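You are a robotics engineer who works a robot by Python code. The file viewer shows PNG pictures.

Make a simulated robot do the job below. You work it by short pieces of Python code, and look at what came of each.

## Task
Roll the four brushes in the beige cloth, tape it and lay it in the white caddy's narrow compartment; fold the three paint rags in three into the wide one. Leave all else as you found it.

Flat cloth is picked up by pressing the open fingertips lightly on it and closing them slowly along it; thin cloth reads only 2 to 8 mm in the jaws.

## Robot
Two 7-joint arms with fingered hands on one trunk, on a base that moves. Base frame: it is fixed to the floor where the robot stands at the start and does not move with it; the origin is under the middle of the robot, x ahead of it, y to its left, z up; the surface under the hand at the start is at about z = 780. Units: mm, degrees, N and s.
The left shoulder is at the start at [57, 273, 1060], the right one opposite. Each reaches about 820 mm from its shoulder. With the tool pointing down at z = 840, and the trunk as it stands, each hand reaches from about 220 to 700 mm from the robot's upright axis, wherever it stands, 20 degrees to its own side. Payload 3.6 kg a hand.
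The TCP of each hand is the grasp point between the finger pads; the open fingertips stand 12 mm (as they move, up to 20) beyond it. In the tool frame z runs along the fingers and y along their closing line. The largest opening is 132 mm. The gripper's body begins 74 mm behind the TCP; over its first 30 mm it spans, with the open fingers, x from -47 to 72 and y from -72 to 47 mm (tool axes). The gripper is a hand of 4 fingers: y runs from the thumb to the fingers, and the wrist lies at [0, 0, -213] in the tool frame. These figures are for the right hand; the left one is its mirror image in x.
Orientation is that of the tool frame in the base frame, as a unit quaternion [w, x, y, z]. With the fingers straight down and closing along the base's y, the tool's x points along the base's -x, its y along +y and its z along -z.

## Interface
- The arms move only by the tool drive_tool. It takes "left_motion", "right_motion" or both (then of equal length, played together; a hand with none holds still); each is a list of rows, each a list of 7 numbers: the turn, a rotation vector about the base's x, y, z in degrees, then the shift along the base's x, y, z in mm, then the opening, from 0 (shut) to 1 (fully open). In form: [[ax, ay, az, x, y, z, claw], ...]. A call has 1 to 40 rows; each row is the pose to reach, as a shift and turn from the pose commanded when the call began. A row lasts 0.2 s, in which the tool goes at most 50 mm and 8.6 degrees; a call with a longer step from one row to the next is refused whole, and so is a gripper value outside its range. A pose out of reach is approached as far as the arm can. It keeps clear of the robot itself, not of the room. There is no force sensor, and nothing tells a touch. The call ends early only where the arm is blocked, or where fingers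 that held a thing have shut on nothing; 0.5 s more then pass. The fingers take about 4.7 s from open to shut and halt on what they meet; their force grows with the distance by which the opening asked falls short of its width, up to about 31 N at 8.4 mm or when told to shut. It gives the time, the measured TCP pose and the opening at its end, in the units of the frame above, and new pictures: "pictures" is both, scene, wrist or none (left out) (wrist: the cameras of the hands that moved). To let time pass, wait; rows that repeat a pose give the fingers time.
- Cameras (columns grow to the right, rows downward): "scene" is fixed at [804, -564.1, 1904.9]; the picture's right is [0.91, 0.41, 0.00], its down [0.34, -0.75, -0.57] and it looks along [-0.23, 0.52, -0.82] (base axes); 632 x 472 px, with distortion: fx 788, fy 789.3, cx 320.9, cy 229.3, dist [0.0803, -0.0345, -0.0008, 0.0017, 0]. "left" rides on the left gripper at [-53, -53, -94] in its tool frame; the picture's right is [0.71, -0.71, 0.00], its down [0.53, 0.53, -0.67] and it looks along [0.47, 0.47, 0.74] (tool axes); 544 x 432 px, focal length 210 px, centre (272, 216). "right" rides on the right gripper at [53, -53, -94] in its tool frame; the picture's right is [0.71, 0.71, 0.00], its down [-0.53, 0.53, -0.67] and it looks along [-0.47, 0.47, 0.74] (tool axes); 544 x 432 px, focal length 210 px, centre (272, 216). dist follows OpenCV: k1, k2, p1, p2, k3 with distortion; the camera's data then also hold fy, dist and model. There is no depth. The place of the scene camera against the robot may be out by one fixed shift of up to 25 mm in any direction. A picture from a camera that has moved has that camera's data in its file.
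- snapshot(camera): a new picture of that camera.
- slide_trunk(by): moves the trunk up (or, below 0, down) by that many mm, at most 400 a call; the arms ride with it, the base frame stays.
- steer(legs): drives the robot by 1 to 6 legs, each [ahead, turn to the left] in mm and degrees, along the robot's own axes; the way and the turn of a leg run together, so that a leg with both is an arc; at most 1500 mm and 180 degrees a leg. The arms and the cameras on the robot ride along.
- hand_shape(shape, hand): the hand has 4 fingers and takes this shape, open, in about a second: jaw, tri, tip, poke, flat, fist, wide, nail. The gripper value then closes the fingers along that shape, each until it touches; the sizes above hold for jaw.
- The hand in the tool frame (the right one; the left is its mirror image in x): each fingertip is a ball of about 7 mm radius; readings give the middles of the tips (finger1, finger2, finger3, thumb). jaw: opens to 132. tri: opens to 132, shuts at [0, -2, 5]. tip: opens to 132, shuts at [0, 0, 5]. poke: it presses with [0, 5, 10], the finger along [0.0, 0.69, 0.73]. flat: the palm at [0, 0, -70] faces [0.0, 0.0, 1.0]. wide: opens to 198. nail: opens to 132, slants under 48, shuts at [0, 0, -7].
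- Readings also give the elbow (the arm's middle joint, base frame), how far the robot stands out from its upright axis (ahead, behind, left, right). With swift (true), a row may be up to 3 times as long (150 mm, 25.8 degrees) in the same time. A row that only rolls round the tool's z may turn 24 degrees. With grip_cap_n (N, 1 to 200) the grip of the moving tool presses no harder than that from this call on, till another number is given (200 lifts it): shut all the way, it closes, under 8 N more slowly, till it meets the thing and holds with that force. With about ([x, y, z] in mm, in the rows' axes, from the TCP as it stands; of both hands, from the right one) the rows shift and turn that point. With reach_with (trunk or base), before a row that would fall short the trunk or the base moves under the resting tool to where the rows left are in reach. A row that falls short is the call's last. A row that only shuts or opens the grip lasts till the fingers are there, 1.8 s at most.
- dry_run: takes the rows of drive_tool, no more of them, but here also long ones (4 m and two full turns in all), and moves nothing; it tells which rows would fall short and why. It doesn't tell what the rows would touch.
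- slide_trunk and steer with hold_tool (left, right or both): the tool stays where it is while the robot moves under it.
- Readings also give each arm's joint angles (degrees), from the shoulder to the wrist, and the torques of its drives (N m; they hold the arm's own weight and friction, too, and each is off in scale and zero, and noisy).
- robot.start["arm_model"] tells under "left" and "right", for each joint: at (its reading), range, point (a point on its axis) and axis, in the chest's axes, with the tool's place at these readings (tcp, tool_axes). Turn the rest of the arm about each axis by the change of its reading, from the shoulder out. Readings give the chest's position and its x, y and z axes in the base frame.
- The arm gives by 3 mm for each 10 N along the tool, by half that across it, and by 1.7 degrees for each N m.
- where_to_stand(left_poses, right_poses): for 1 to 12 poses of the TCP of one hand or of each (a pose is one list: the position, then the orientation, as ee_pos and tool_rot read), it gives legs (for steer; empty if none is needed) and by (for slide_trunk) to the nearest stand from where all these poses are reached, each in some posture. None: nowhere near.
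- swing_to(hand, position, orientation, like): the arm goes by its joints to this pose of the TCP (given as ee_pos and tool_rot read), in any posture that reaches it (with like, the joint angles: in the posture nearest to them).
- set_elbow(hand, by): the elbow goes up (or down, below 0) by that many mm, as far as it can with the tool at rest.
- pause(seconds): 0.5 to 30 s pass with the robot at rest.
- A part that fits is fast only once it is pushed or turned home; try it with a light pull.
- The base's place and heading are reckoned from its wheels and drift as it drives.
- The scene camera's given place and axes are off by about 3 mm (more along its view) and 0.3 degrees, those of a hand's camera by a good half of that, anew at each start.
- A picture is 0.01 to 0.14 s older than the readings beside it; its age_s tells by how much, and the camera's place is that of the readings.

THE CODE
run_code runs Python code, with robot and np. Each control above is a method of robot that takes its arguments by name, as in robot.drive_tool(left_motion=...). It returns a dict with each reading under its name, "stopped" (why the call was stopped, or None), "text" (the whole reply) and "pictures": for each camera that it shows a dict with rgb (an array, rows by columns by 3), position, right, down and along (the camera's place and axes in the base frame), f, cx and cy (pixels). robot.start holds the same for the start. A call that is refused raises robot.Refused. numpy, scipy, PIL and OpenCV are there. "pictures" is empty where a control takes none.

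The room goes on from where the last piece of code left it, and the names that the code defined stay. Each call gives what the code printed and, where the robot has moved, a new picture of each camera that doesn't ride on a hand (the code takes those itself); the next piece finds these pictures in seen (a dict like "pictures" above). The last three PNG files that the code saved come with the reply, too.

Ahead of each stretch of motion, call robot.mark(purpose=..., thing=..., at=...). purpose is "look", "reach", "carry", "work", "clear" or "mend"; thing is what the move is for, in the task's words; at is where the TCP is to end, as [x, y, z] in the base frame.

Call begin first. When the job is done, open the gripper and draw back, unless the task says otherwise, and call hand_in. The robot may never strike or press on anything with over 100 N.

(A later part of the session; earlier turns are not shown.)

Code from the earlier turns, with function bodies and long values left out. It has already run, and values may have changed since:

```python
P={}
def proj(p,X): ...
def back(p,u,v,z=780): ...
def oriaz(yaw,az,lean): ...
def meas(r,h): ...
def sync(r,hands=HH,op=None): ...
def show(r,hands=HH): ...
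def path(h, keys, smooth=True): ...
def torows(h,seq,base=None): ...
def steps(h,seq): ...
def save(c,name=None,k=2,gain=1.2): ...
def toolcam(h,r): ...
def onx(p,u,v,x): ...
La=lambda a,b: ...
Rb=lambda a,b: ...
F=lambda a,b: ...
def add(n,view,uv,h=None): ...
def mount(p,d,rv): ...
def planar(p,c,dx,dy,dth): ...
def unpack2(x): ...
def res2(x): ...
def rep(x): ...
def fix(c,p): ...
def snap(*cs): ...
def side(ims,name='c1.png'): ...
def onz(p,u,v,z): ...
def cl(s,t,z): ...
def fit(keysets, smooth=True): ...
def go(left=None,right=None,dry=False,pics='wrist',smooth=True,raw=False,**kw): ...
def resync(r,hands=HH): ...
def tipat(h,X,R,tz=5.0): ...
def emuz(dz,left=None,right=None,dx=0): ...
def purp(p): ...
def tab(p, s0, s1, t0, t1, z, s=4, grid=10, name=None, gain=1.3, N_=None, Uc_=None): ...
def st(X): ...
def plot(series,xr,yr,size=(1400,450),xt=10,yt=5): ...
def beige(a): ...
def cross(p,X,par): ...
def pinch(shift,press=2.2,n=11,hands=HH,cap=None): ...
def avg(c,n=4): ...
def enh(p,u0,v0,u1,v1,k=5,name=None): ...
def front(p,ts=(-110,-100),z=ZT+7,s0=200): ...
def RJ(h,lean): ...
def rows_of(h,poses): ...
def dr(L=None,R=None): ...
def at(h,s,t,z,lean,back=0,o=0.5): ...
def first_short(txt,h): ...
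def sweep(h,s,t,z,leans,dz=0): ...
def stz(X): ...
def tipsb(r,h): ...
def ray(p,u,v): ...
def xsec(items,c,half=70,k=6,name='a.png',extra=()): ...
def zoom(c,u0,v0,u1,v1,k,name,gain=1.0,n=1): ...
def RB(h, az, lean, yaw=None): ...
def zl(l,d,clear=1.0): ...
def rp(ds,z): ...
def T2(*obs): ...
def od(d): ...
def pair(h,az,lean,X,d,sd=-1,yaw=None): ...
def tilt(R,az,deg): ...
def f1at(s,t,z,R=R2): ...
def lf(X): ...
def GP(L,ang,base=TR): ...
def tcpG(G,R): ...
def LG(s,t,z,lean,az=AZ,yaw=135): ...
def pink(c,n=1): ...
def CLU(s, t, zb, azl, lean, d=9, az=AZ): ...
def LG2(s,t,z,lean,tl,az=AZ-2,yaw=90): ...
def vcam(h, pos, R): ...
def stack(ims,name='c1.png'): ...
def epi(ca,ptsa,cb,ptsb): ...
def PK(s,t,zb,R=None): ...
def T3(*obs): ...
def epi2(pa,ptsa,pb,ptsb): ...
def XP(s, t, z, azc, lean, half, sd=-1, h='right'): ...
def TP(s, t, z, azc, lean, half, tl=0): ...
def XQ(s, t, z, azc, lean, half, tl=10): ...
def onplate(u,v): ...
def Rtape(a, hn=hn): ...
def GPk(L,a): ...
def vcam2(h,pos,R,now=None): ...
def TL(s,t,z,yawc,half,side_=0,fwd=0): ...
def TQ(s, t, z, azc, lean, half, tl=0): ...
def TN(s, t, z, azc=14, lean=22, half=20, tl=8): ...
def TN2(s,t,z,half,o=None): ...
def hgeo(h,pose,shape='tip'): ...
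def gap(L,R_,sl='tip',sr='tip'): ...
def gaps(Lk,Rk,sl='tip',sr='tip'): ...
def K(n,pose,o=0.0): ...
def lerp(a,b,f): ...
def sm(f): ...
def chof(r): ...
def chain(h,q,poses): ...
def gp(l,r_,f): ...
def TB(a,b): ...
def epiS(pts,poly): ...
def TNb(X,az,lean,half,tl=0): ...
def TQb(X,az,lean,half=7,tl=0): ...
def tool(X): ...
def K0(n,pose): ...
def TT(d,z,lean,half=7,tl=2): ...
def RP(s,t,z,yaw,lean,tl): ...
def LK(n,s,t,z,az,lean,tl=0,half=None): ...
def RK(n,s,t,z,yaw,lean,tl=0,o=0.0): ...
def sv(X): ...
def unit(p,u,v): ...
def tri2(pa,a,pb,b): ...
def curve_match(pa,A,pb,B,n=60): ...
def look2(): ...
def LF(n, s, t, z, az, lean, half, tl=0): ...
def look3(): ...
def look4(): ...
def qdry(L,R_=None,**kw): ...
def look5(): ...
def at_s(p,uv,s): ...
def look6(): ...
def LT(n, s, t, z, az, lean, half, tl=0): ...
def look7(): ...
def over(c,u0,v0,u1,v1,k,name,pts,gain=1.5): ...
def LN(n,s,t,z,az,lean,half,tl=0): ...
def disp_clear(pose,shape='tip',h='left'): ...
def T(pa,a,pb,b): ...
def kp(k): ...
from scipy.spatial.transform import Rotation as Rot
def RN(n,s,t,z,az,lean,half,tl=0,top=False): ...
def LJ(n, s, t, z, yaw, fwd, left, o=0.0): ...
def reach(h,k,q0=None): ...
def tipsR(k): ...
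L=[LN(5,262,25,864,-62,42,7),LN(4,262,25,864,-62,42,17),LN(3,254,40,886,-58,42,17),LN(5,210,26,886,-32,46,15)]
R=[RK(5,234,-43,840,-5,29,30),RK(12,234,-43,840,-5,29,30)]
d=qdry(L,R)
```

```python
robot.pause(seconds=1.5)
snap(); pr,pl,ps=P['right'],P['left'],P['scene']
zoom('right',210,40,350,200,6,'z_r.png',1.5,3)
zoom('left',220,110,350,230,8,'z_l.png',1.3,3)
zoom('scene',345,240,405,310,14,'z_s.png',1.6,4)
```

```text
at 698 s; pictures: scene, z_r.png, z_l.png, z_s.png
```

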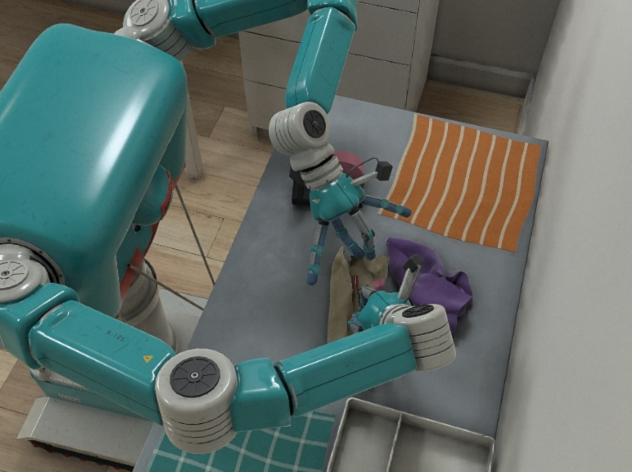

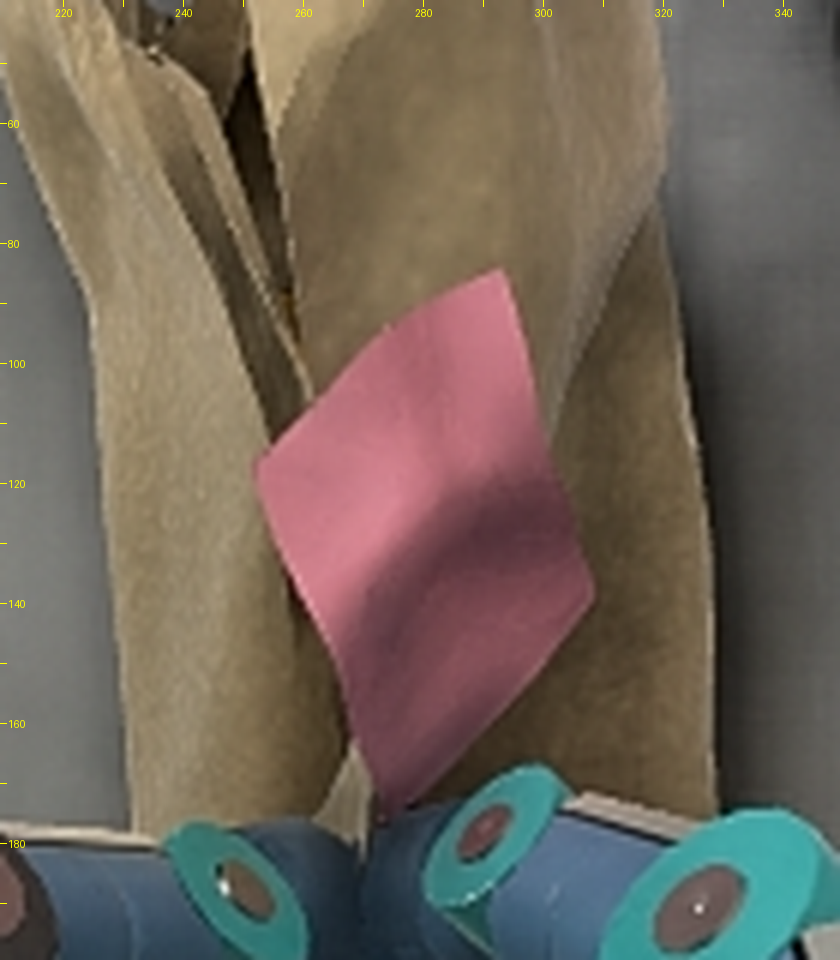

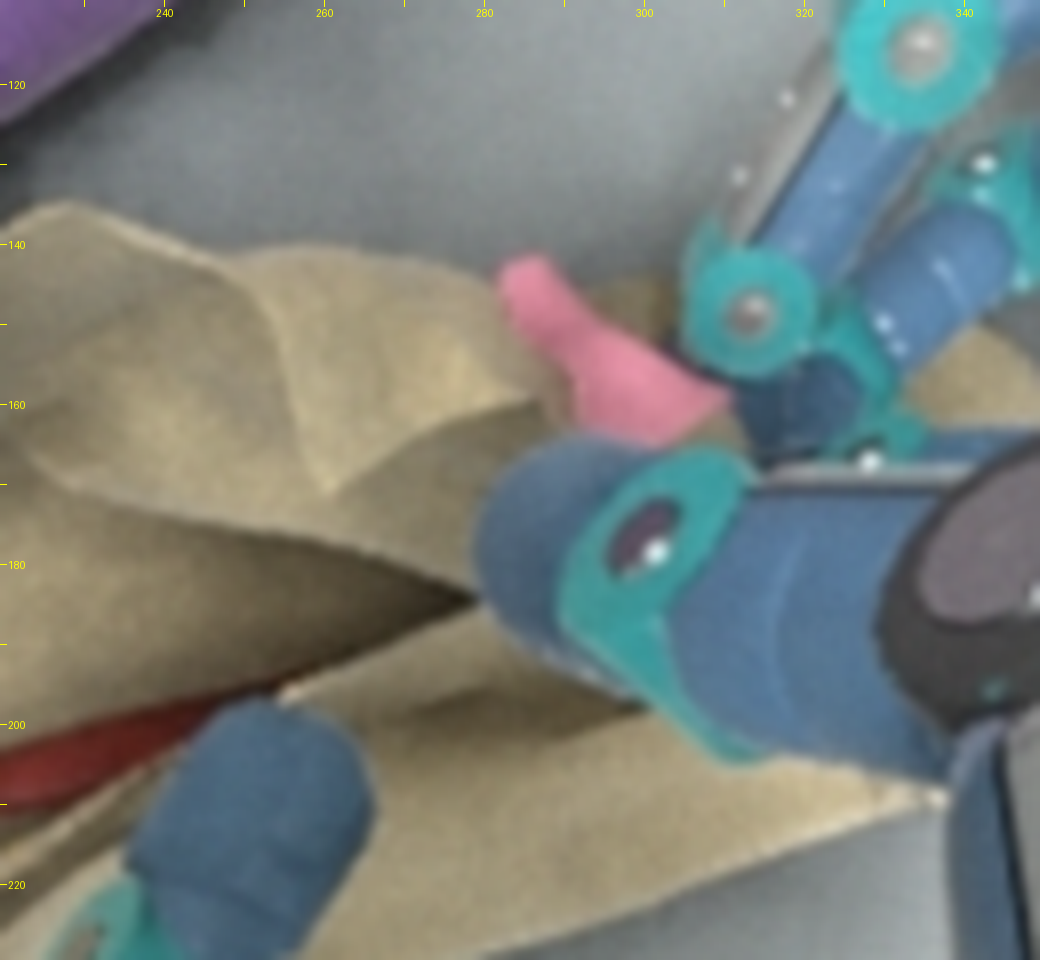

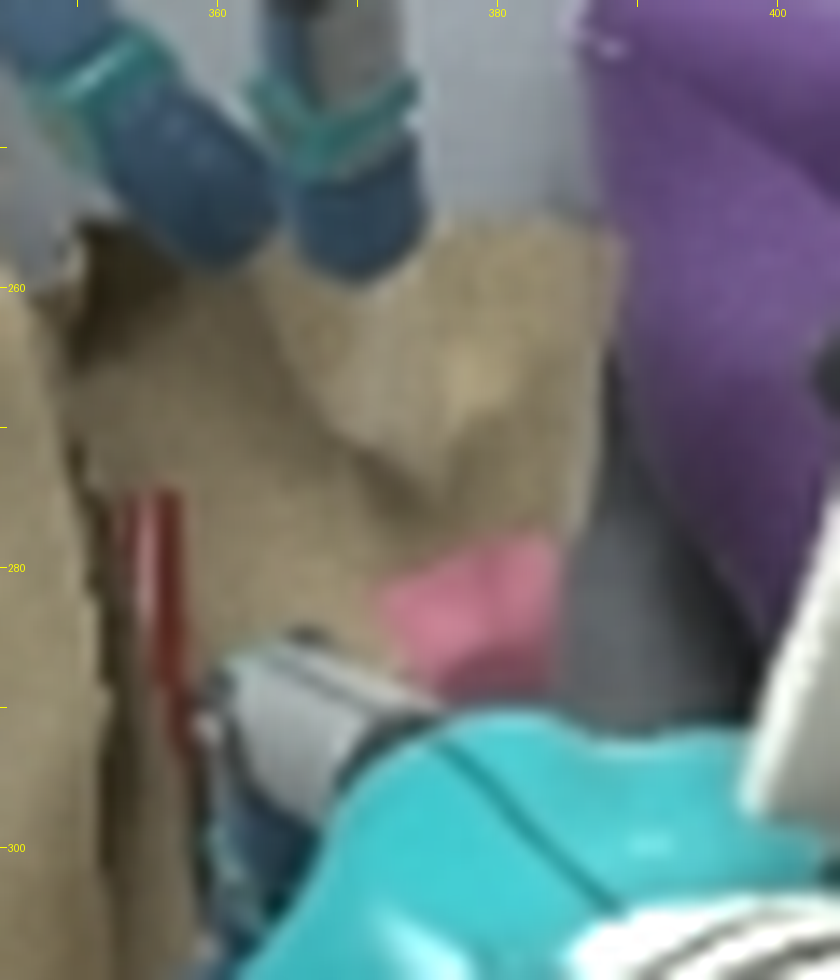

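```python
def pinkmask(rgb):
    a=rgb.astype(int); return (a[...,0]>a[...,1]*1.3+5)&(a[...,2]>a[...,1]*1.05)&(a[...,0]>a[...,2]*1.15)&(a[...,0]>70)
for i in range(8):
    q=robot.snapshot(camera='right'); p_=q['pictures']['right']; m=pinkmask(p_['rgb']); m[:, :200]=False; m[:,340:]=False; m[200:]=False
    ys,xs=np.nonzero(m); j=np.argmin(xs); k_=np.argmin(ys); print(q.get('t'),xs[j],ys[j],xs[k_],ys[k_])
```

```text
None 254 117 291 86
None 253 118 292 86
None 254 117 292 86
None 253 118 292 86
None 253 118 289 87
None 254 117 291 86
None 254 117 290 87
None 253 118 292 86
at 698 s; pictures: none, as the robot has not moved
```

```python
print('A',T(pr,(293,84.5),pl,(282,144.5)),T(pr,(293,84.5),ps,(383.5,277)))
print('mid end',T(pr,(275,94),pl,(290,154)), T(pr,(262,106),pl,(291,162)))
print('C',T(pr,(268,162),pl,(310,159)),T(pr,(274,177),pl,(310,159)))
print('cloth corner',T(ps,(375.5,276),pl,(260.5,171)))
print('B scene',T(pr,(252,117),ps,(371.5,282)))
for z in (850,855,860,865,870):
    X=back(pr,252,117,z); print(z,np.round(sv(X),1),np.round(proj(pl,X),1),np.round(proj(ps,X),1))
# where the cameras see the other hand's tips
def real_tips(r,h):
    return [np.array(x) for x in r[h+'_fingertips']]
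rr=robot.pause(seconds=0.5)
print(rr['right_fingertips'],rr['left_fingertips'])
```

```text
A (array([247.7,   7.4, 866.2]), np.float64(3.8)) (array([247.9,   4.7, 869.7]), np.float64(0.9))
mid end (array([241.9,   2.7, 869.3]), np.float64(2.7)) (array([236.5,  -0.7, 867.2]), np.float64(4.3))
C (array([241.7, -21.7, 863.9]), np.float64(5.1)) (array([243.1, -27.5, 857.6]), np.float64(5.9))
cloth corner (array([232.9,  15.4, 847.7]), np.float64(1.7))
B scene (array([232. ,  -7.5, 867.9]), np.float64(2.5))
850 [219.7  -2.3 850. ] [280.7 188.6] [364.  282.4]
855 [222.9  -3.5 855. ] [285.6 184.4] [365.9 281.8]
860 [226.   -4.6 860. ] [290.7 180.1] [367.8 281.3]
865 [229.2  -5.8 865. ] [296.1 175.6] [369.7 280.8]
870 [232.3  -6.9 870. ] [301.8 170.8] [371.7 280.2]
[[7.2, 0.3, 4.0], [-0.1, 5.3, 2.6], [-5.4, -0.3, 2.2], [-0.4, -6.5, 3.9]] [[-96.1, -0.5, -10.2], [0.1, 13.6, 4.8], [95.7, 0.2, -8.7], [-0.1, -15.3, 5.2]]
at 699 s; pictures: scene
```

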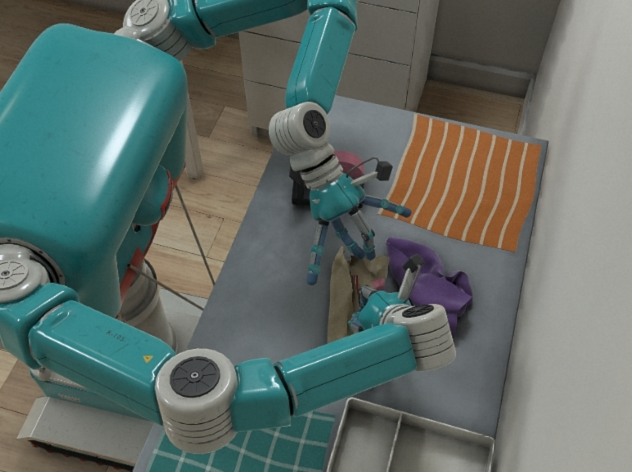

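```python
L=[LN(4,208,-2,874,-20,54,13),LN(3,218,-7,868,-18,56,13)]
Rq=kp(RK(1,234,-43,840,-5,29,30))
print([int(gap(kp(a),Rq,'tip','jaw')[0]) for a in L+[LN(1,233,-9,866,-18,56,13)]],gap(kp(LN(1,233,-9,866,-18,56,13)),Rq,'tip','jaw'))
d=qdry(L,None); print(d[:40])
def ltips(r):
    p=np.array(r['left_ee_pos']); R_=Rot.from_quat(np.roll(r['left_tool_rot'],-1)); return [p+R_.apply(x) for x in r['left_fingertips']]
if d.startswith('every'):
    robot.mark(purpose='mend',thing='tape on the beige cloth',at=[float(x) for x in L[-1][1]])
    r=go(L,None,pics='none')
    snap(); pr,pl,ps=P['right'],P['left'],P['scene']
    tp=ltips(r); print([np.round(sv(x),1) for x in tp])
    pts=[(tp[1],7,(255,255,0)),(tp[3],7,(0,255,0)),(cl(230,-6,866),1,(255,255,255))]
    over('right',150,30,340,200,5,'z_r.png',pts)
    over('left',220,120,340,230,8,'z_l.png',pts,1.2)
```

```text
[20, 12, 10] (10.3, array([194., -95., 873.]), array([225., -99., 874.]))
every row is in reach
left fingertips at
t 700.4 stopped None
left pos [627.6  29.9 870.3] d [ 0.2  0.4 -0.5] rot err [ 0.1  0.1 -0.1] w 12.5 q [ 116.   31.  -88.  112. -134.   72.   99.] tq [12.38, 3.72, 5.11, -1.6, -0.46, 0.19, 0.17]
   tips [[-92.1, -0.3, -4.1], [0.3, 12.1, 4.6], [96.4, 0.6, -10.3], [-0.5, -12.7, 4.6]]
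[array([239.8,  83.2, 872.9]), array([211.4,  -4.7, 857.7]), array([176. , -94.2, 875.5]), array([224.9,  -8.2, 878.2])]
at 700 s; pictures: scene, z_r.png, z_l.png
```

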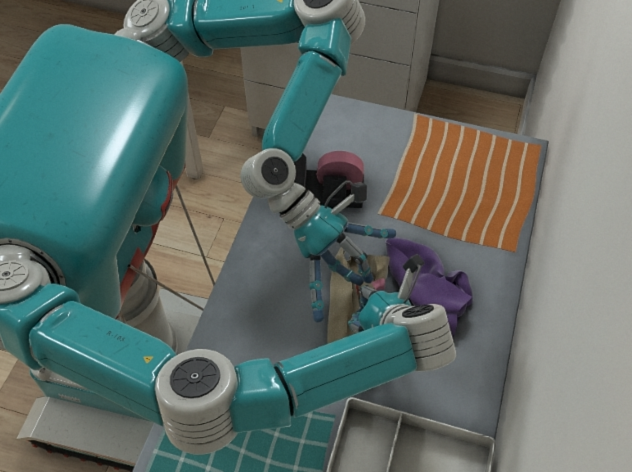

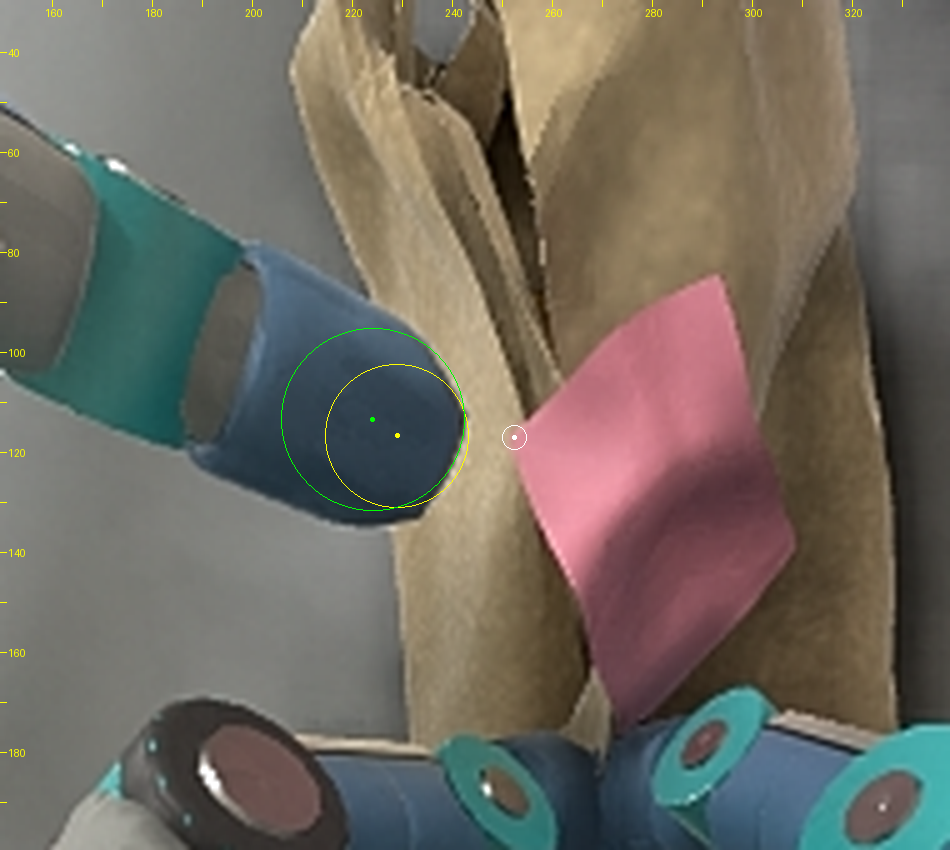

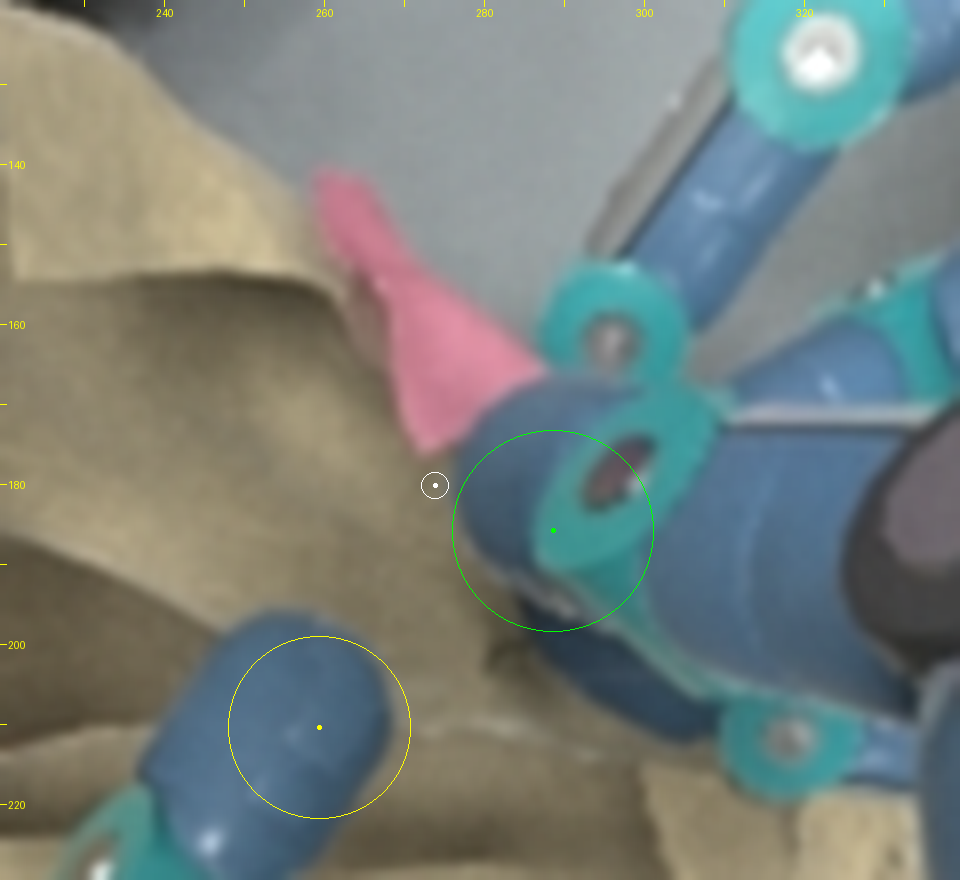

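```python
L=[LN(3,233,-8,866,-18,56,13),LN(2,233,-8,866,-18,56,7),LN(2,233,-8,866,-18,56,7)]
r=go(L,None,pics='none',grip_cap_n=15)
snap(); pr,pl,ps=P['right'],P['left'],P['scene']
tp=ltips(r); print([np.round(sv(x),1) for x in tp], np.linalg.norm(tp[1]-tp[3]))
zoom('right',190,40,340,200,6,'z_r.png',1.5,2)
zoom('left',220,120,340,230,8,'z_l.png',1.3,2)
```

```text
t 703.3 stopped None
left pos [643.1  30.2 868. ] d [ 0.7  0.  -0.8] rot err [ 0.1  0.1 -0.1] w 0.0 q [ 116.   31.  -89.  109. -134.   70.   98.] tq [12.82, 4.28, 5.04, -1.77, -0.41, 0.04, 0.15]
   tips [[-82.6, 0.1, 0.7], [0.0, 2.9, 7.9], [82.3, -0.4, 0.8], [0.0, -4.9, 7.1]]
[array([255.9,  71.6, 867.6]), array([234.4,  -8.3, 861.2]), array([205.1, -85.3, 867.8]), array([238. ,  -9.4, 868.1])] 7.840918313564984
at 703 s; pictures: scene, z_r.png, z_l.png
```

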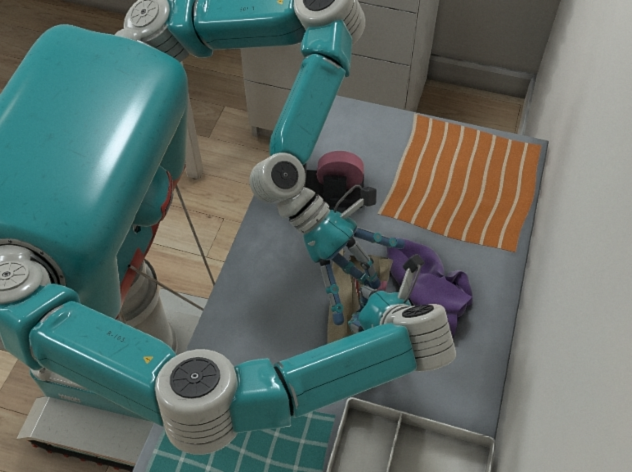

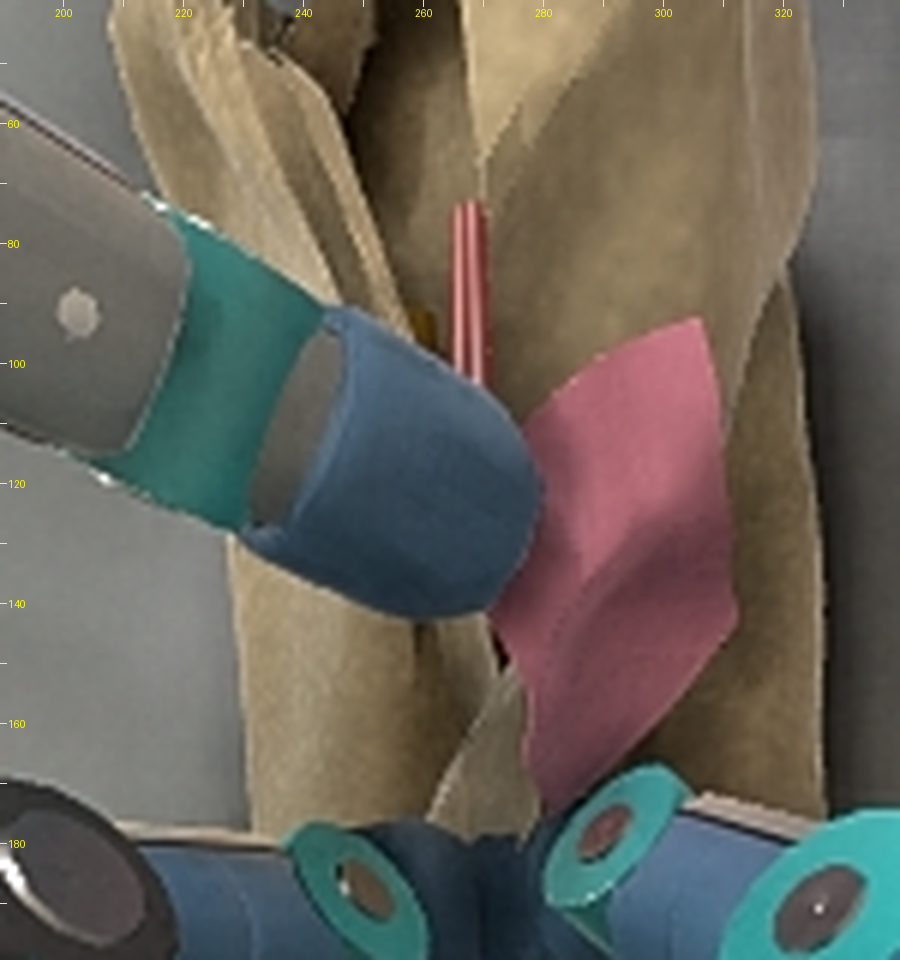

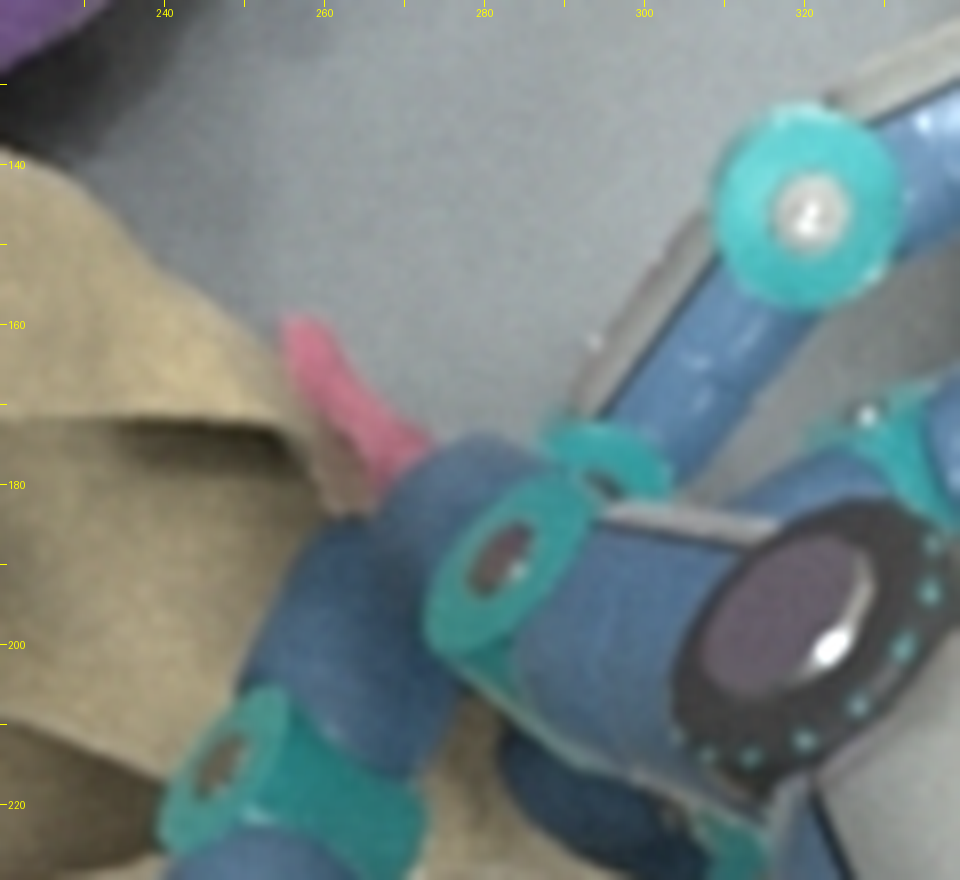

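```python
L=[LN(4,217,-9,869,-18,56,7)]
r=go(L,None,pics='none')
snap(); pr,pl,ps=P['right'],P['left'],P['scene']
tp=ltips(r); print([np.round(sv(x),1) for x in tp], np.linalg.norm(tp[1]-tp[3]))
zoom('right',170,40,340,200,6,'z_r.png',1.5,2)
zoom('left',220,120,340,230,8,'z_l.png',1.3,2)
```

```text
t 704.4 stopped None
left pos [627.1  27.6 871.4] d [ 0.5  0.2 -0.4] rot err [-0.   0.2 -0.1] w 0.0 q [ 117.   31.  -88.  112. -134.   72.   99.] tq [13.11, 4.93, 5.28, -1.78, -0.33, 0.13, 0.11]
   tips [[-81.6, 0.3, 2.1], [0.0, 2.9, 7.9], [82.2, 0.0, 2.3], [0.0, -4.9, 7.1]]
[array([240.4,  69.5, 869.9]), array([218.2,  -9.1, 864.6]), array([189.9, -86.3, 870.2]), array([221.8, -10.2, 871.5])] 7.840918313564988
at 705 s; pictures: scene, z_r.png, z_l.png
```

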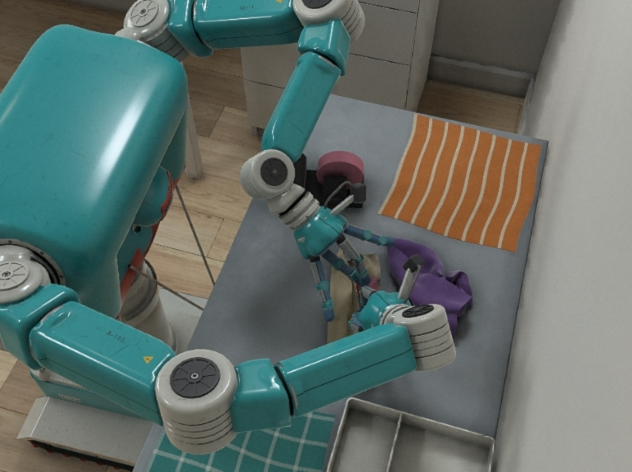

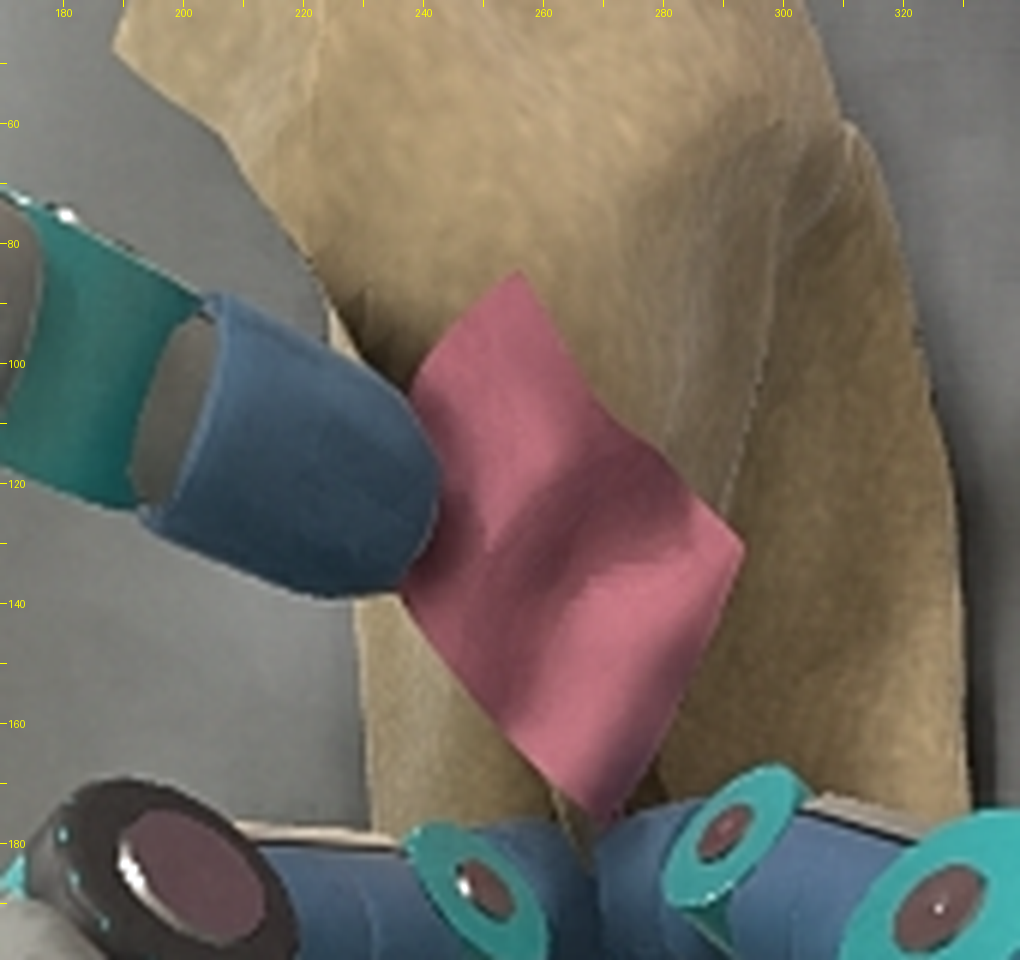

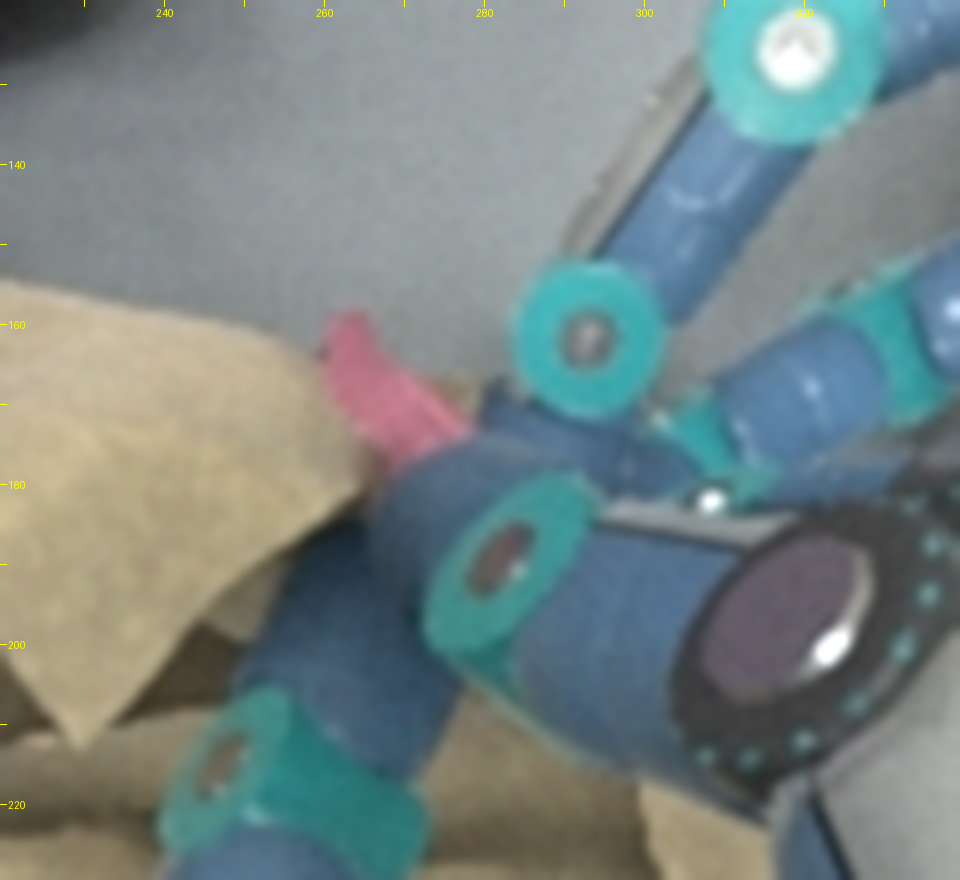

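```python
L=[LN(4,212,12,872,-22,56,7),LN(8,208,42,870,-26,56,7)]
robot.mark(purpose='mend',thing='tape on the beige cloth',at=[float(x) for x in L[-1][1]])
r=go(L,None,pics='none')
snap(); pr,pl,ps=P['right'],P['left'],P['scene']
tp=ltips(r); print([np.round(sv(x),1) for x in tp], np.linalg.norm(tp[1]-tp[3]))
zoom('right',160,0,360,220,5,'z_r.png',1.5,2)
zoom('left',200,100,380,250,6,'z_l.png',1.3,2)
zoom('scene',315,220,435,370,7,'z_s.png',1.6,4)
```

```text
t 707.9 stopped None
left pos [613.4  77.8 872.3] d [ 1.3  0.2 -0.5] rot err [-0.3  0.3  0.1] w 0.0 q [ 114.   45.  -89.  122. -137.   63.   94.] tq [12.19, 4.43, 4.77, -1.6, -0.31, 0.31, 0.13]
   tips [[-81.6, 0.3, 2.1], [0.0, 4.1, 9.4], [82.7, 0.8, 0.9], [0.2, -3.3, 6.4]]
[array([242.7, 116.5, 870.4]), array([210.5,  41.4, 863.6]), array([169.7, -30.7, 871.6]), array([211.9,  40.5, 871.4])] 7.98749021908631
at 708 s; pictures: scene, z_r.png, z_l.png, z_s.png
```

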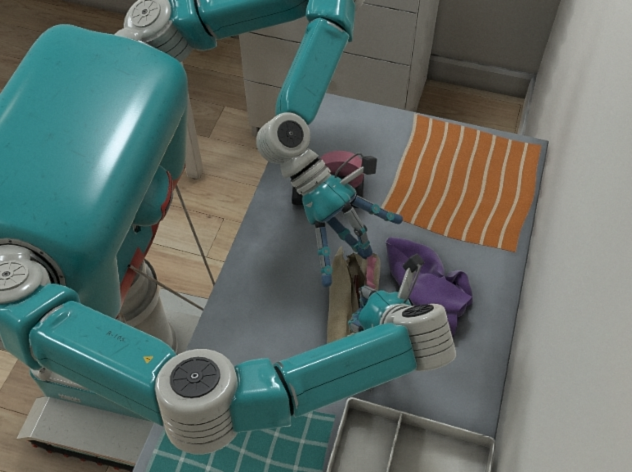

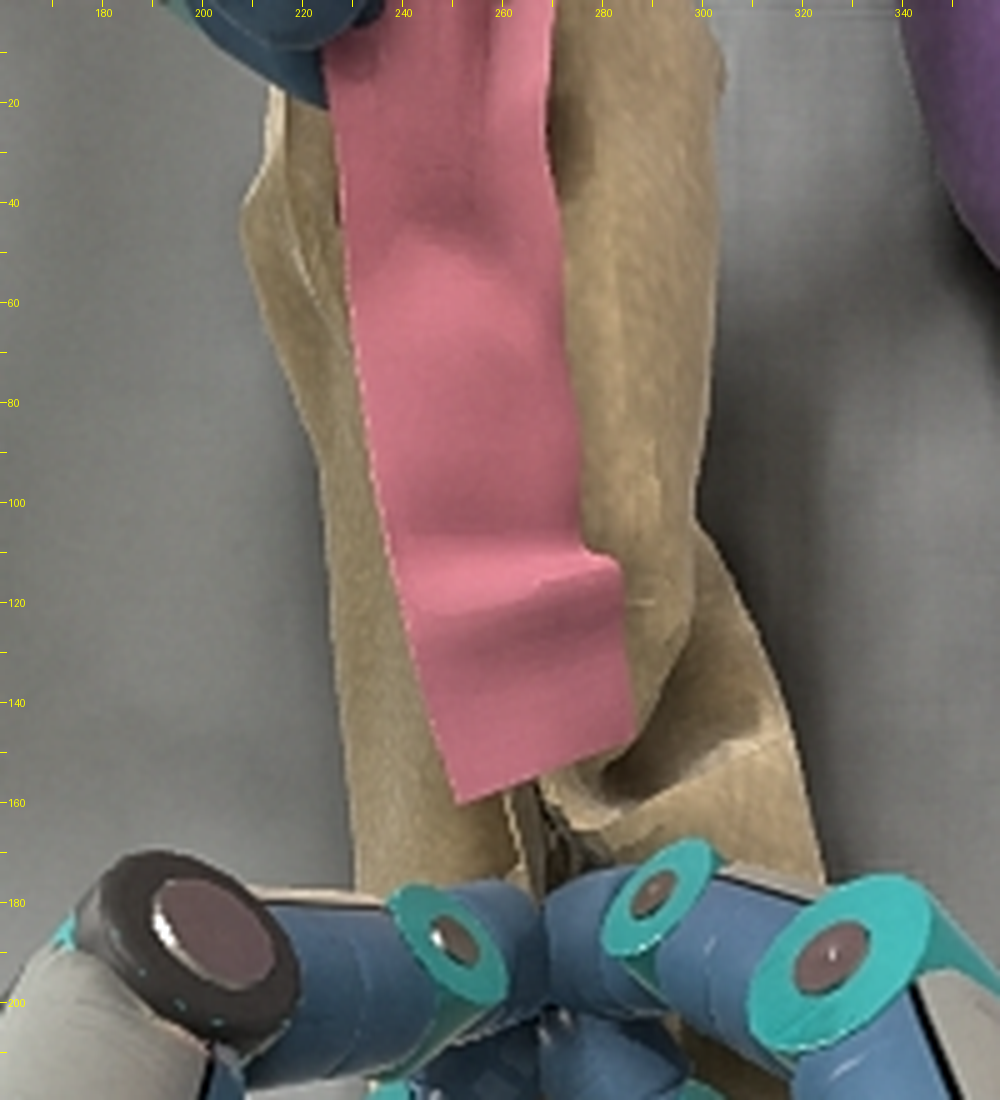

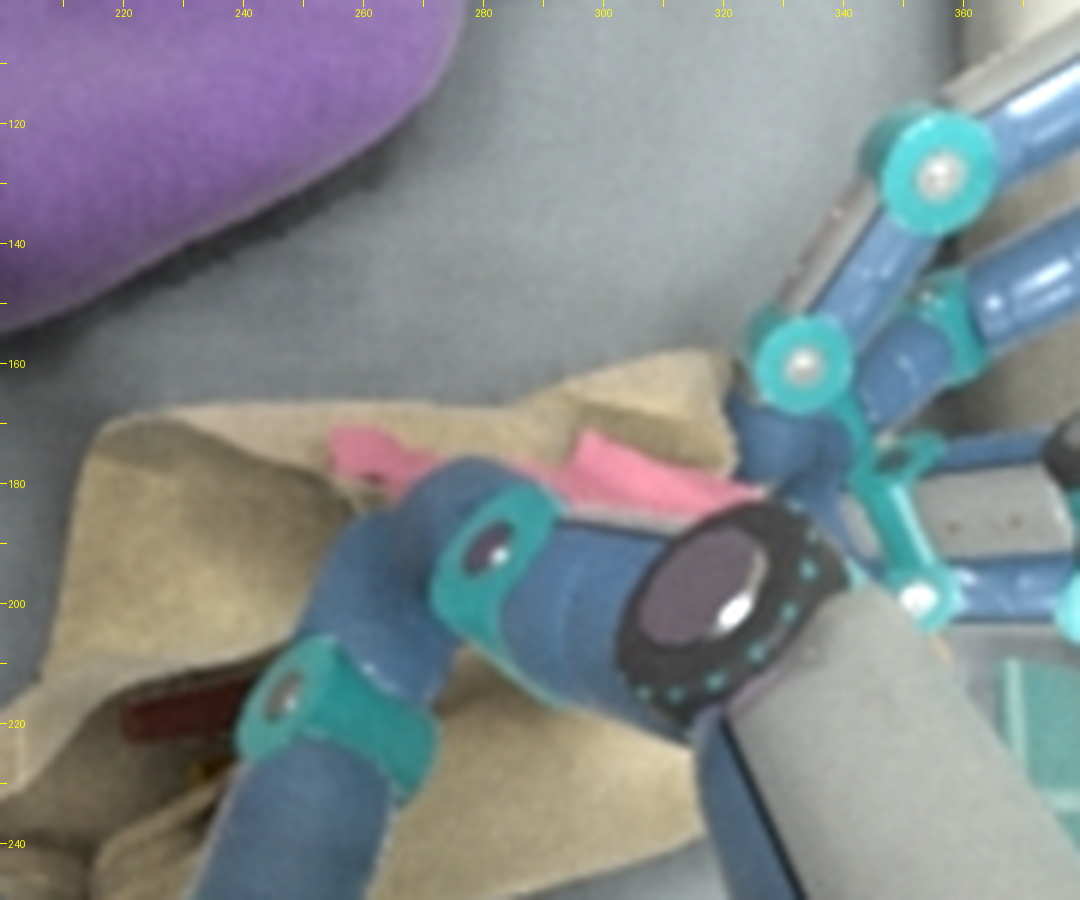

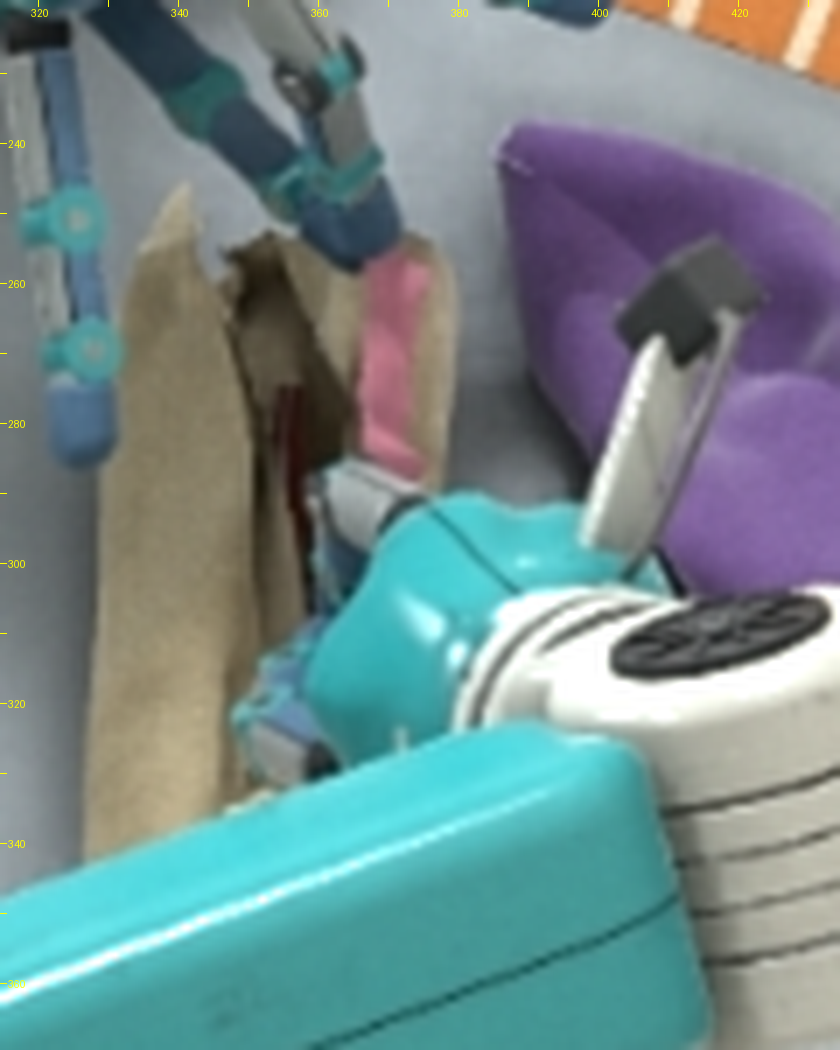

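```python
L=[LN(8,203,63,880,-28,56,7)]
print(disp_clear(kp(L[0])))
r=go(L,None,pics='none')
snap(); pr,pl,ps=P['right'],P['left'],P['scene']
tp=ltips(r); print([np.round(sv(x),1) for x in tp], np.linalg.norm(tp[1]-tp[3]))
zoom('right',160,0,360,220,5,'z_r.png',1.5,2)
zoom('left',200,100,380,290,5,'z_l.png',1.3,2)
zoom('scene',315,220,435,370,7,'z_s.png',1.6,4)
```

```text
(np.float64(30.1), np.float64(76.8))
t 710.2 stopped None
left pos [605.1  98.1 881.9] d [ 0.2  0.  -0.9] rot err [-0.3 -0.   0. ] w 0.0 q [ 114.   50.  -88.  126. -136.   60.   90.] tq [12.5, 3.24, 4.84, -1.33, -0.24, 0.2, 0.1]
   tips [[-81.6, 0.3, 2.1], [0.0, 4.1, 9.4], [82.7, 0.8, 0.9], [0.2, -3.3, 6.4]]
[array([239.2, 136.3, 880.1]), array([204.4,  62.3, 873.3]), array([161.1,  -8.2, 881.1]), array([205.8,  61.4, 881.1])] 7.987490219086281
at 710 s; pictures: scene, z_r.png, z_l.png, z_s.png
```

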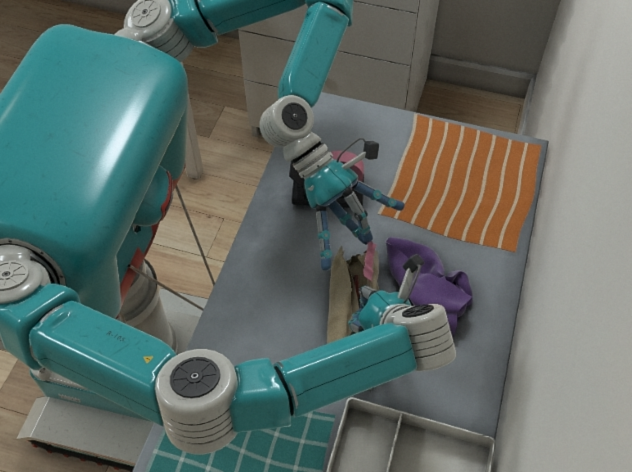

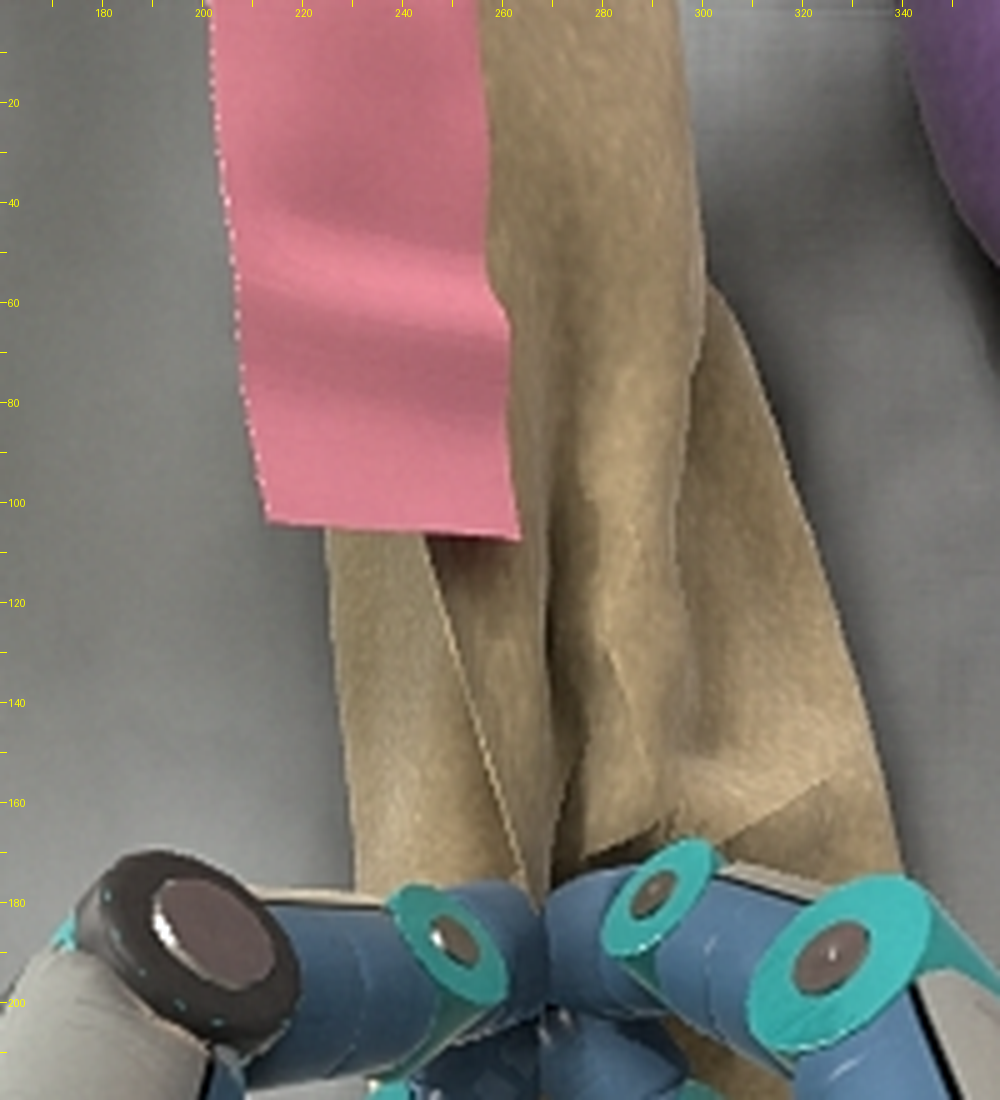

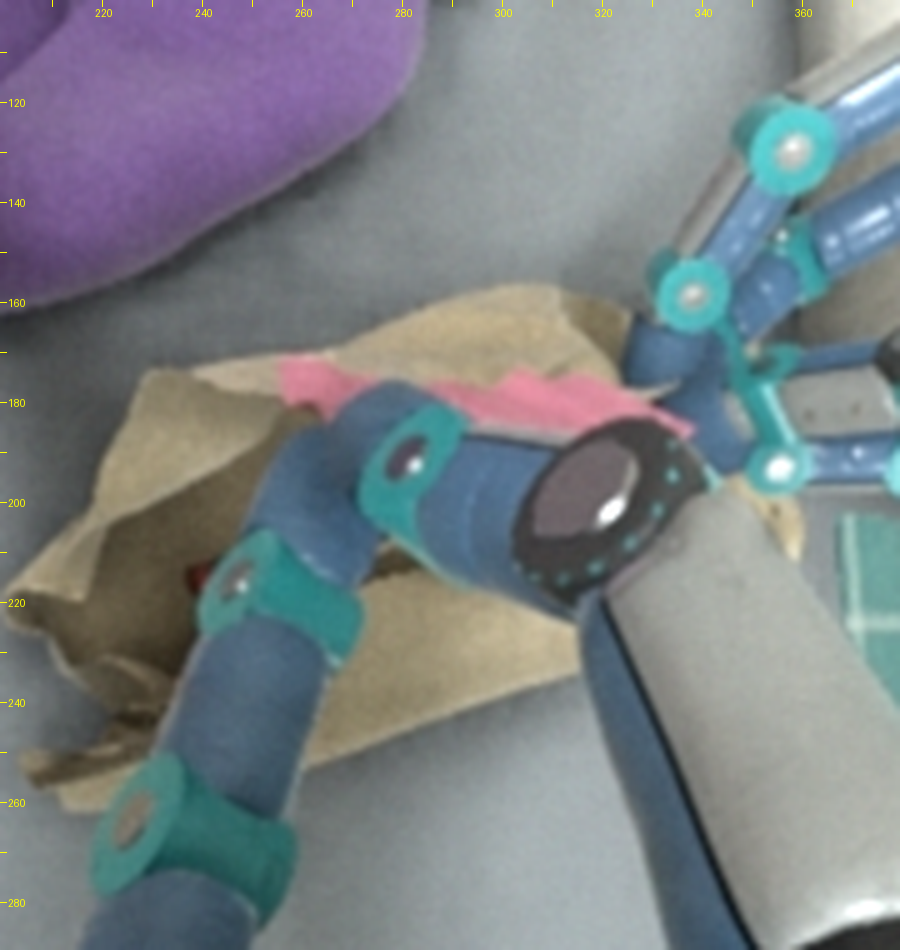

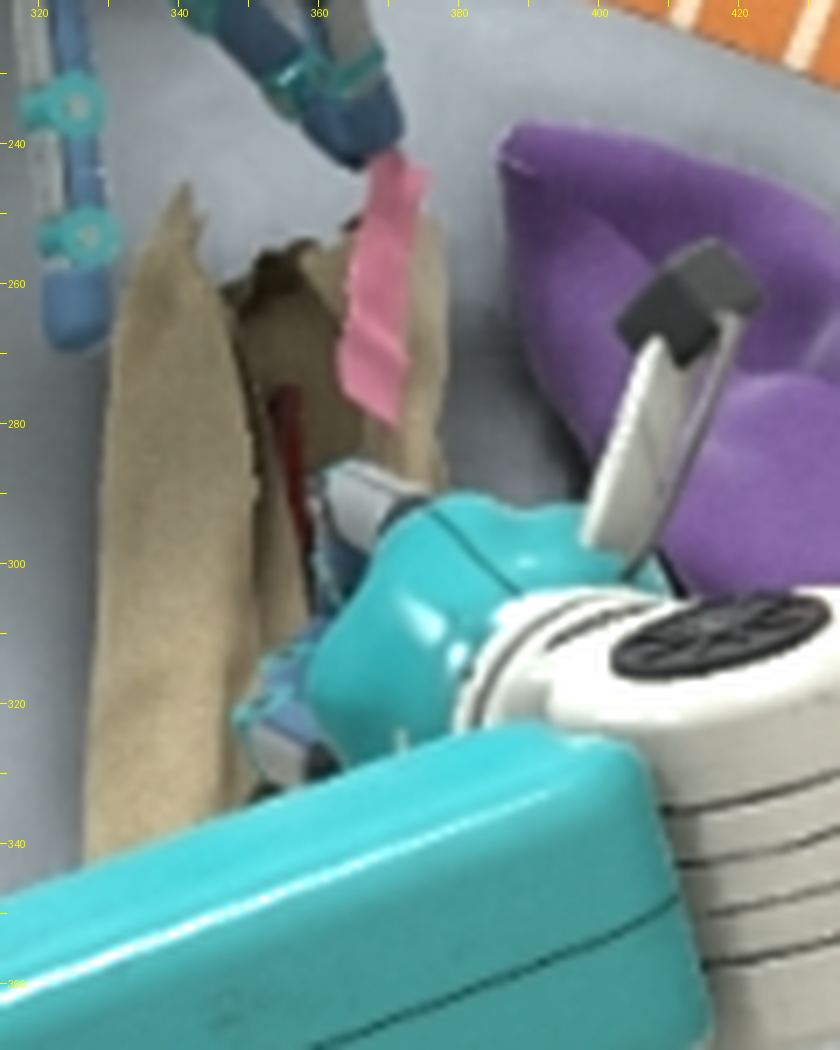

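```python
L=[LN(6,192,72,902,-28,56,7)]
print(disp_clear(kp(L[0])))
r=go(L,None,pics='none')
snap(); pr,pl,ps=P['right'],P['left'],P['scene']
zoom('right',120,0,380,260,4,'z_r.png',1.5,2)
zoom('left',200,100,400,290,5,'z_l.png',1.3,2)
zoom('scene',315,200,435,350,7,'z_s.png',1.6,4)
```

```text
(np.float64(35.4), np.float64(98.8))
t 711.8 stopped None
left pos [593.2 106.  904.3] d [ 0.3  0.2 -0.5] rot err [-0.1 -0.   0.1] w 0.0 q [ 117.   53.  -88.  128. -132.   60.   90.] tq [12.1, 3.13, 5.08, -1.86, -0.3, 0.07, 0.14]
   tips [[-81.6, 0.3, 2.1], [0.0, 4.1, 9.4], [82.7, 0.8, 0.9], [0.2, -3.3, 6.4]]
at 712 s; pictures: scene, z_r.png, z_l.png, z_s.png
```

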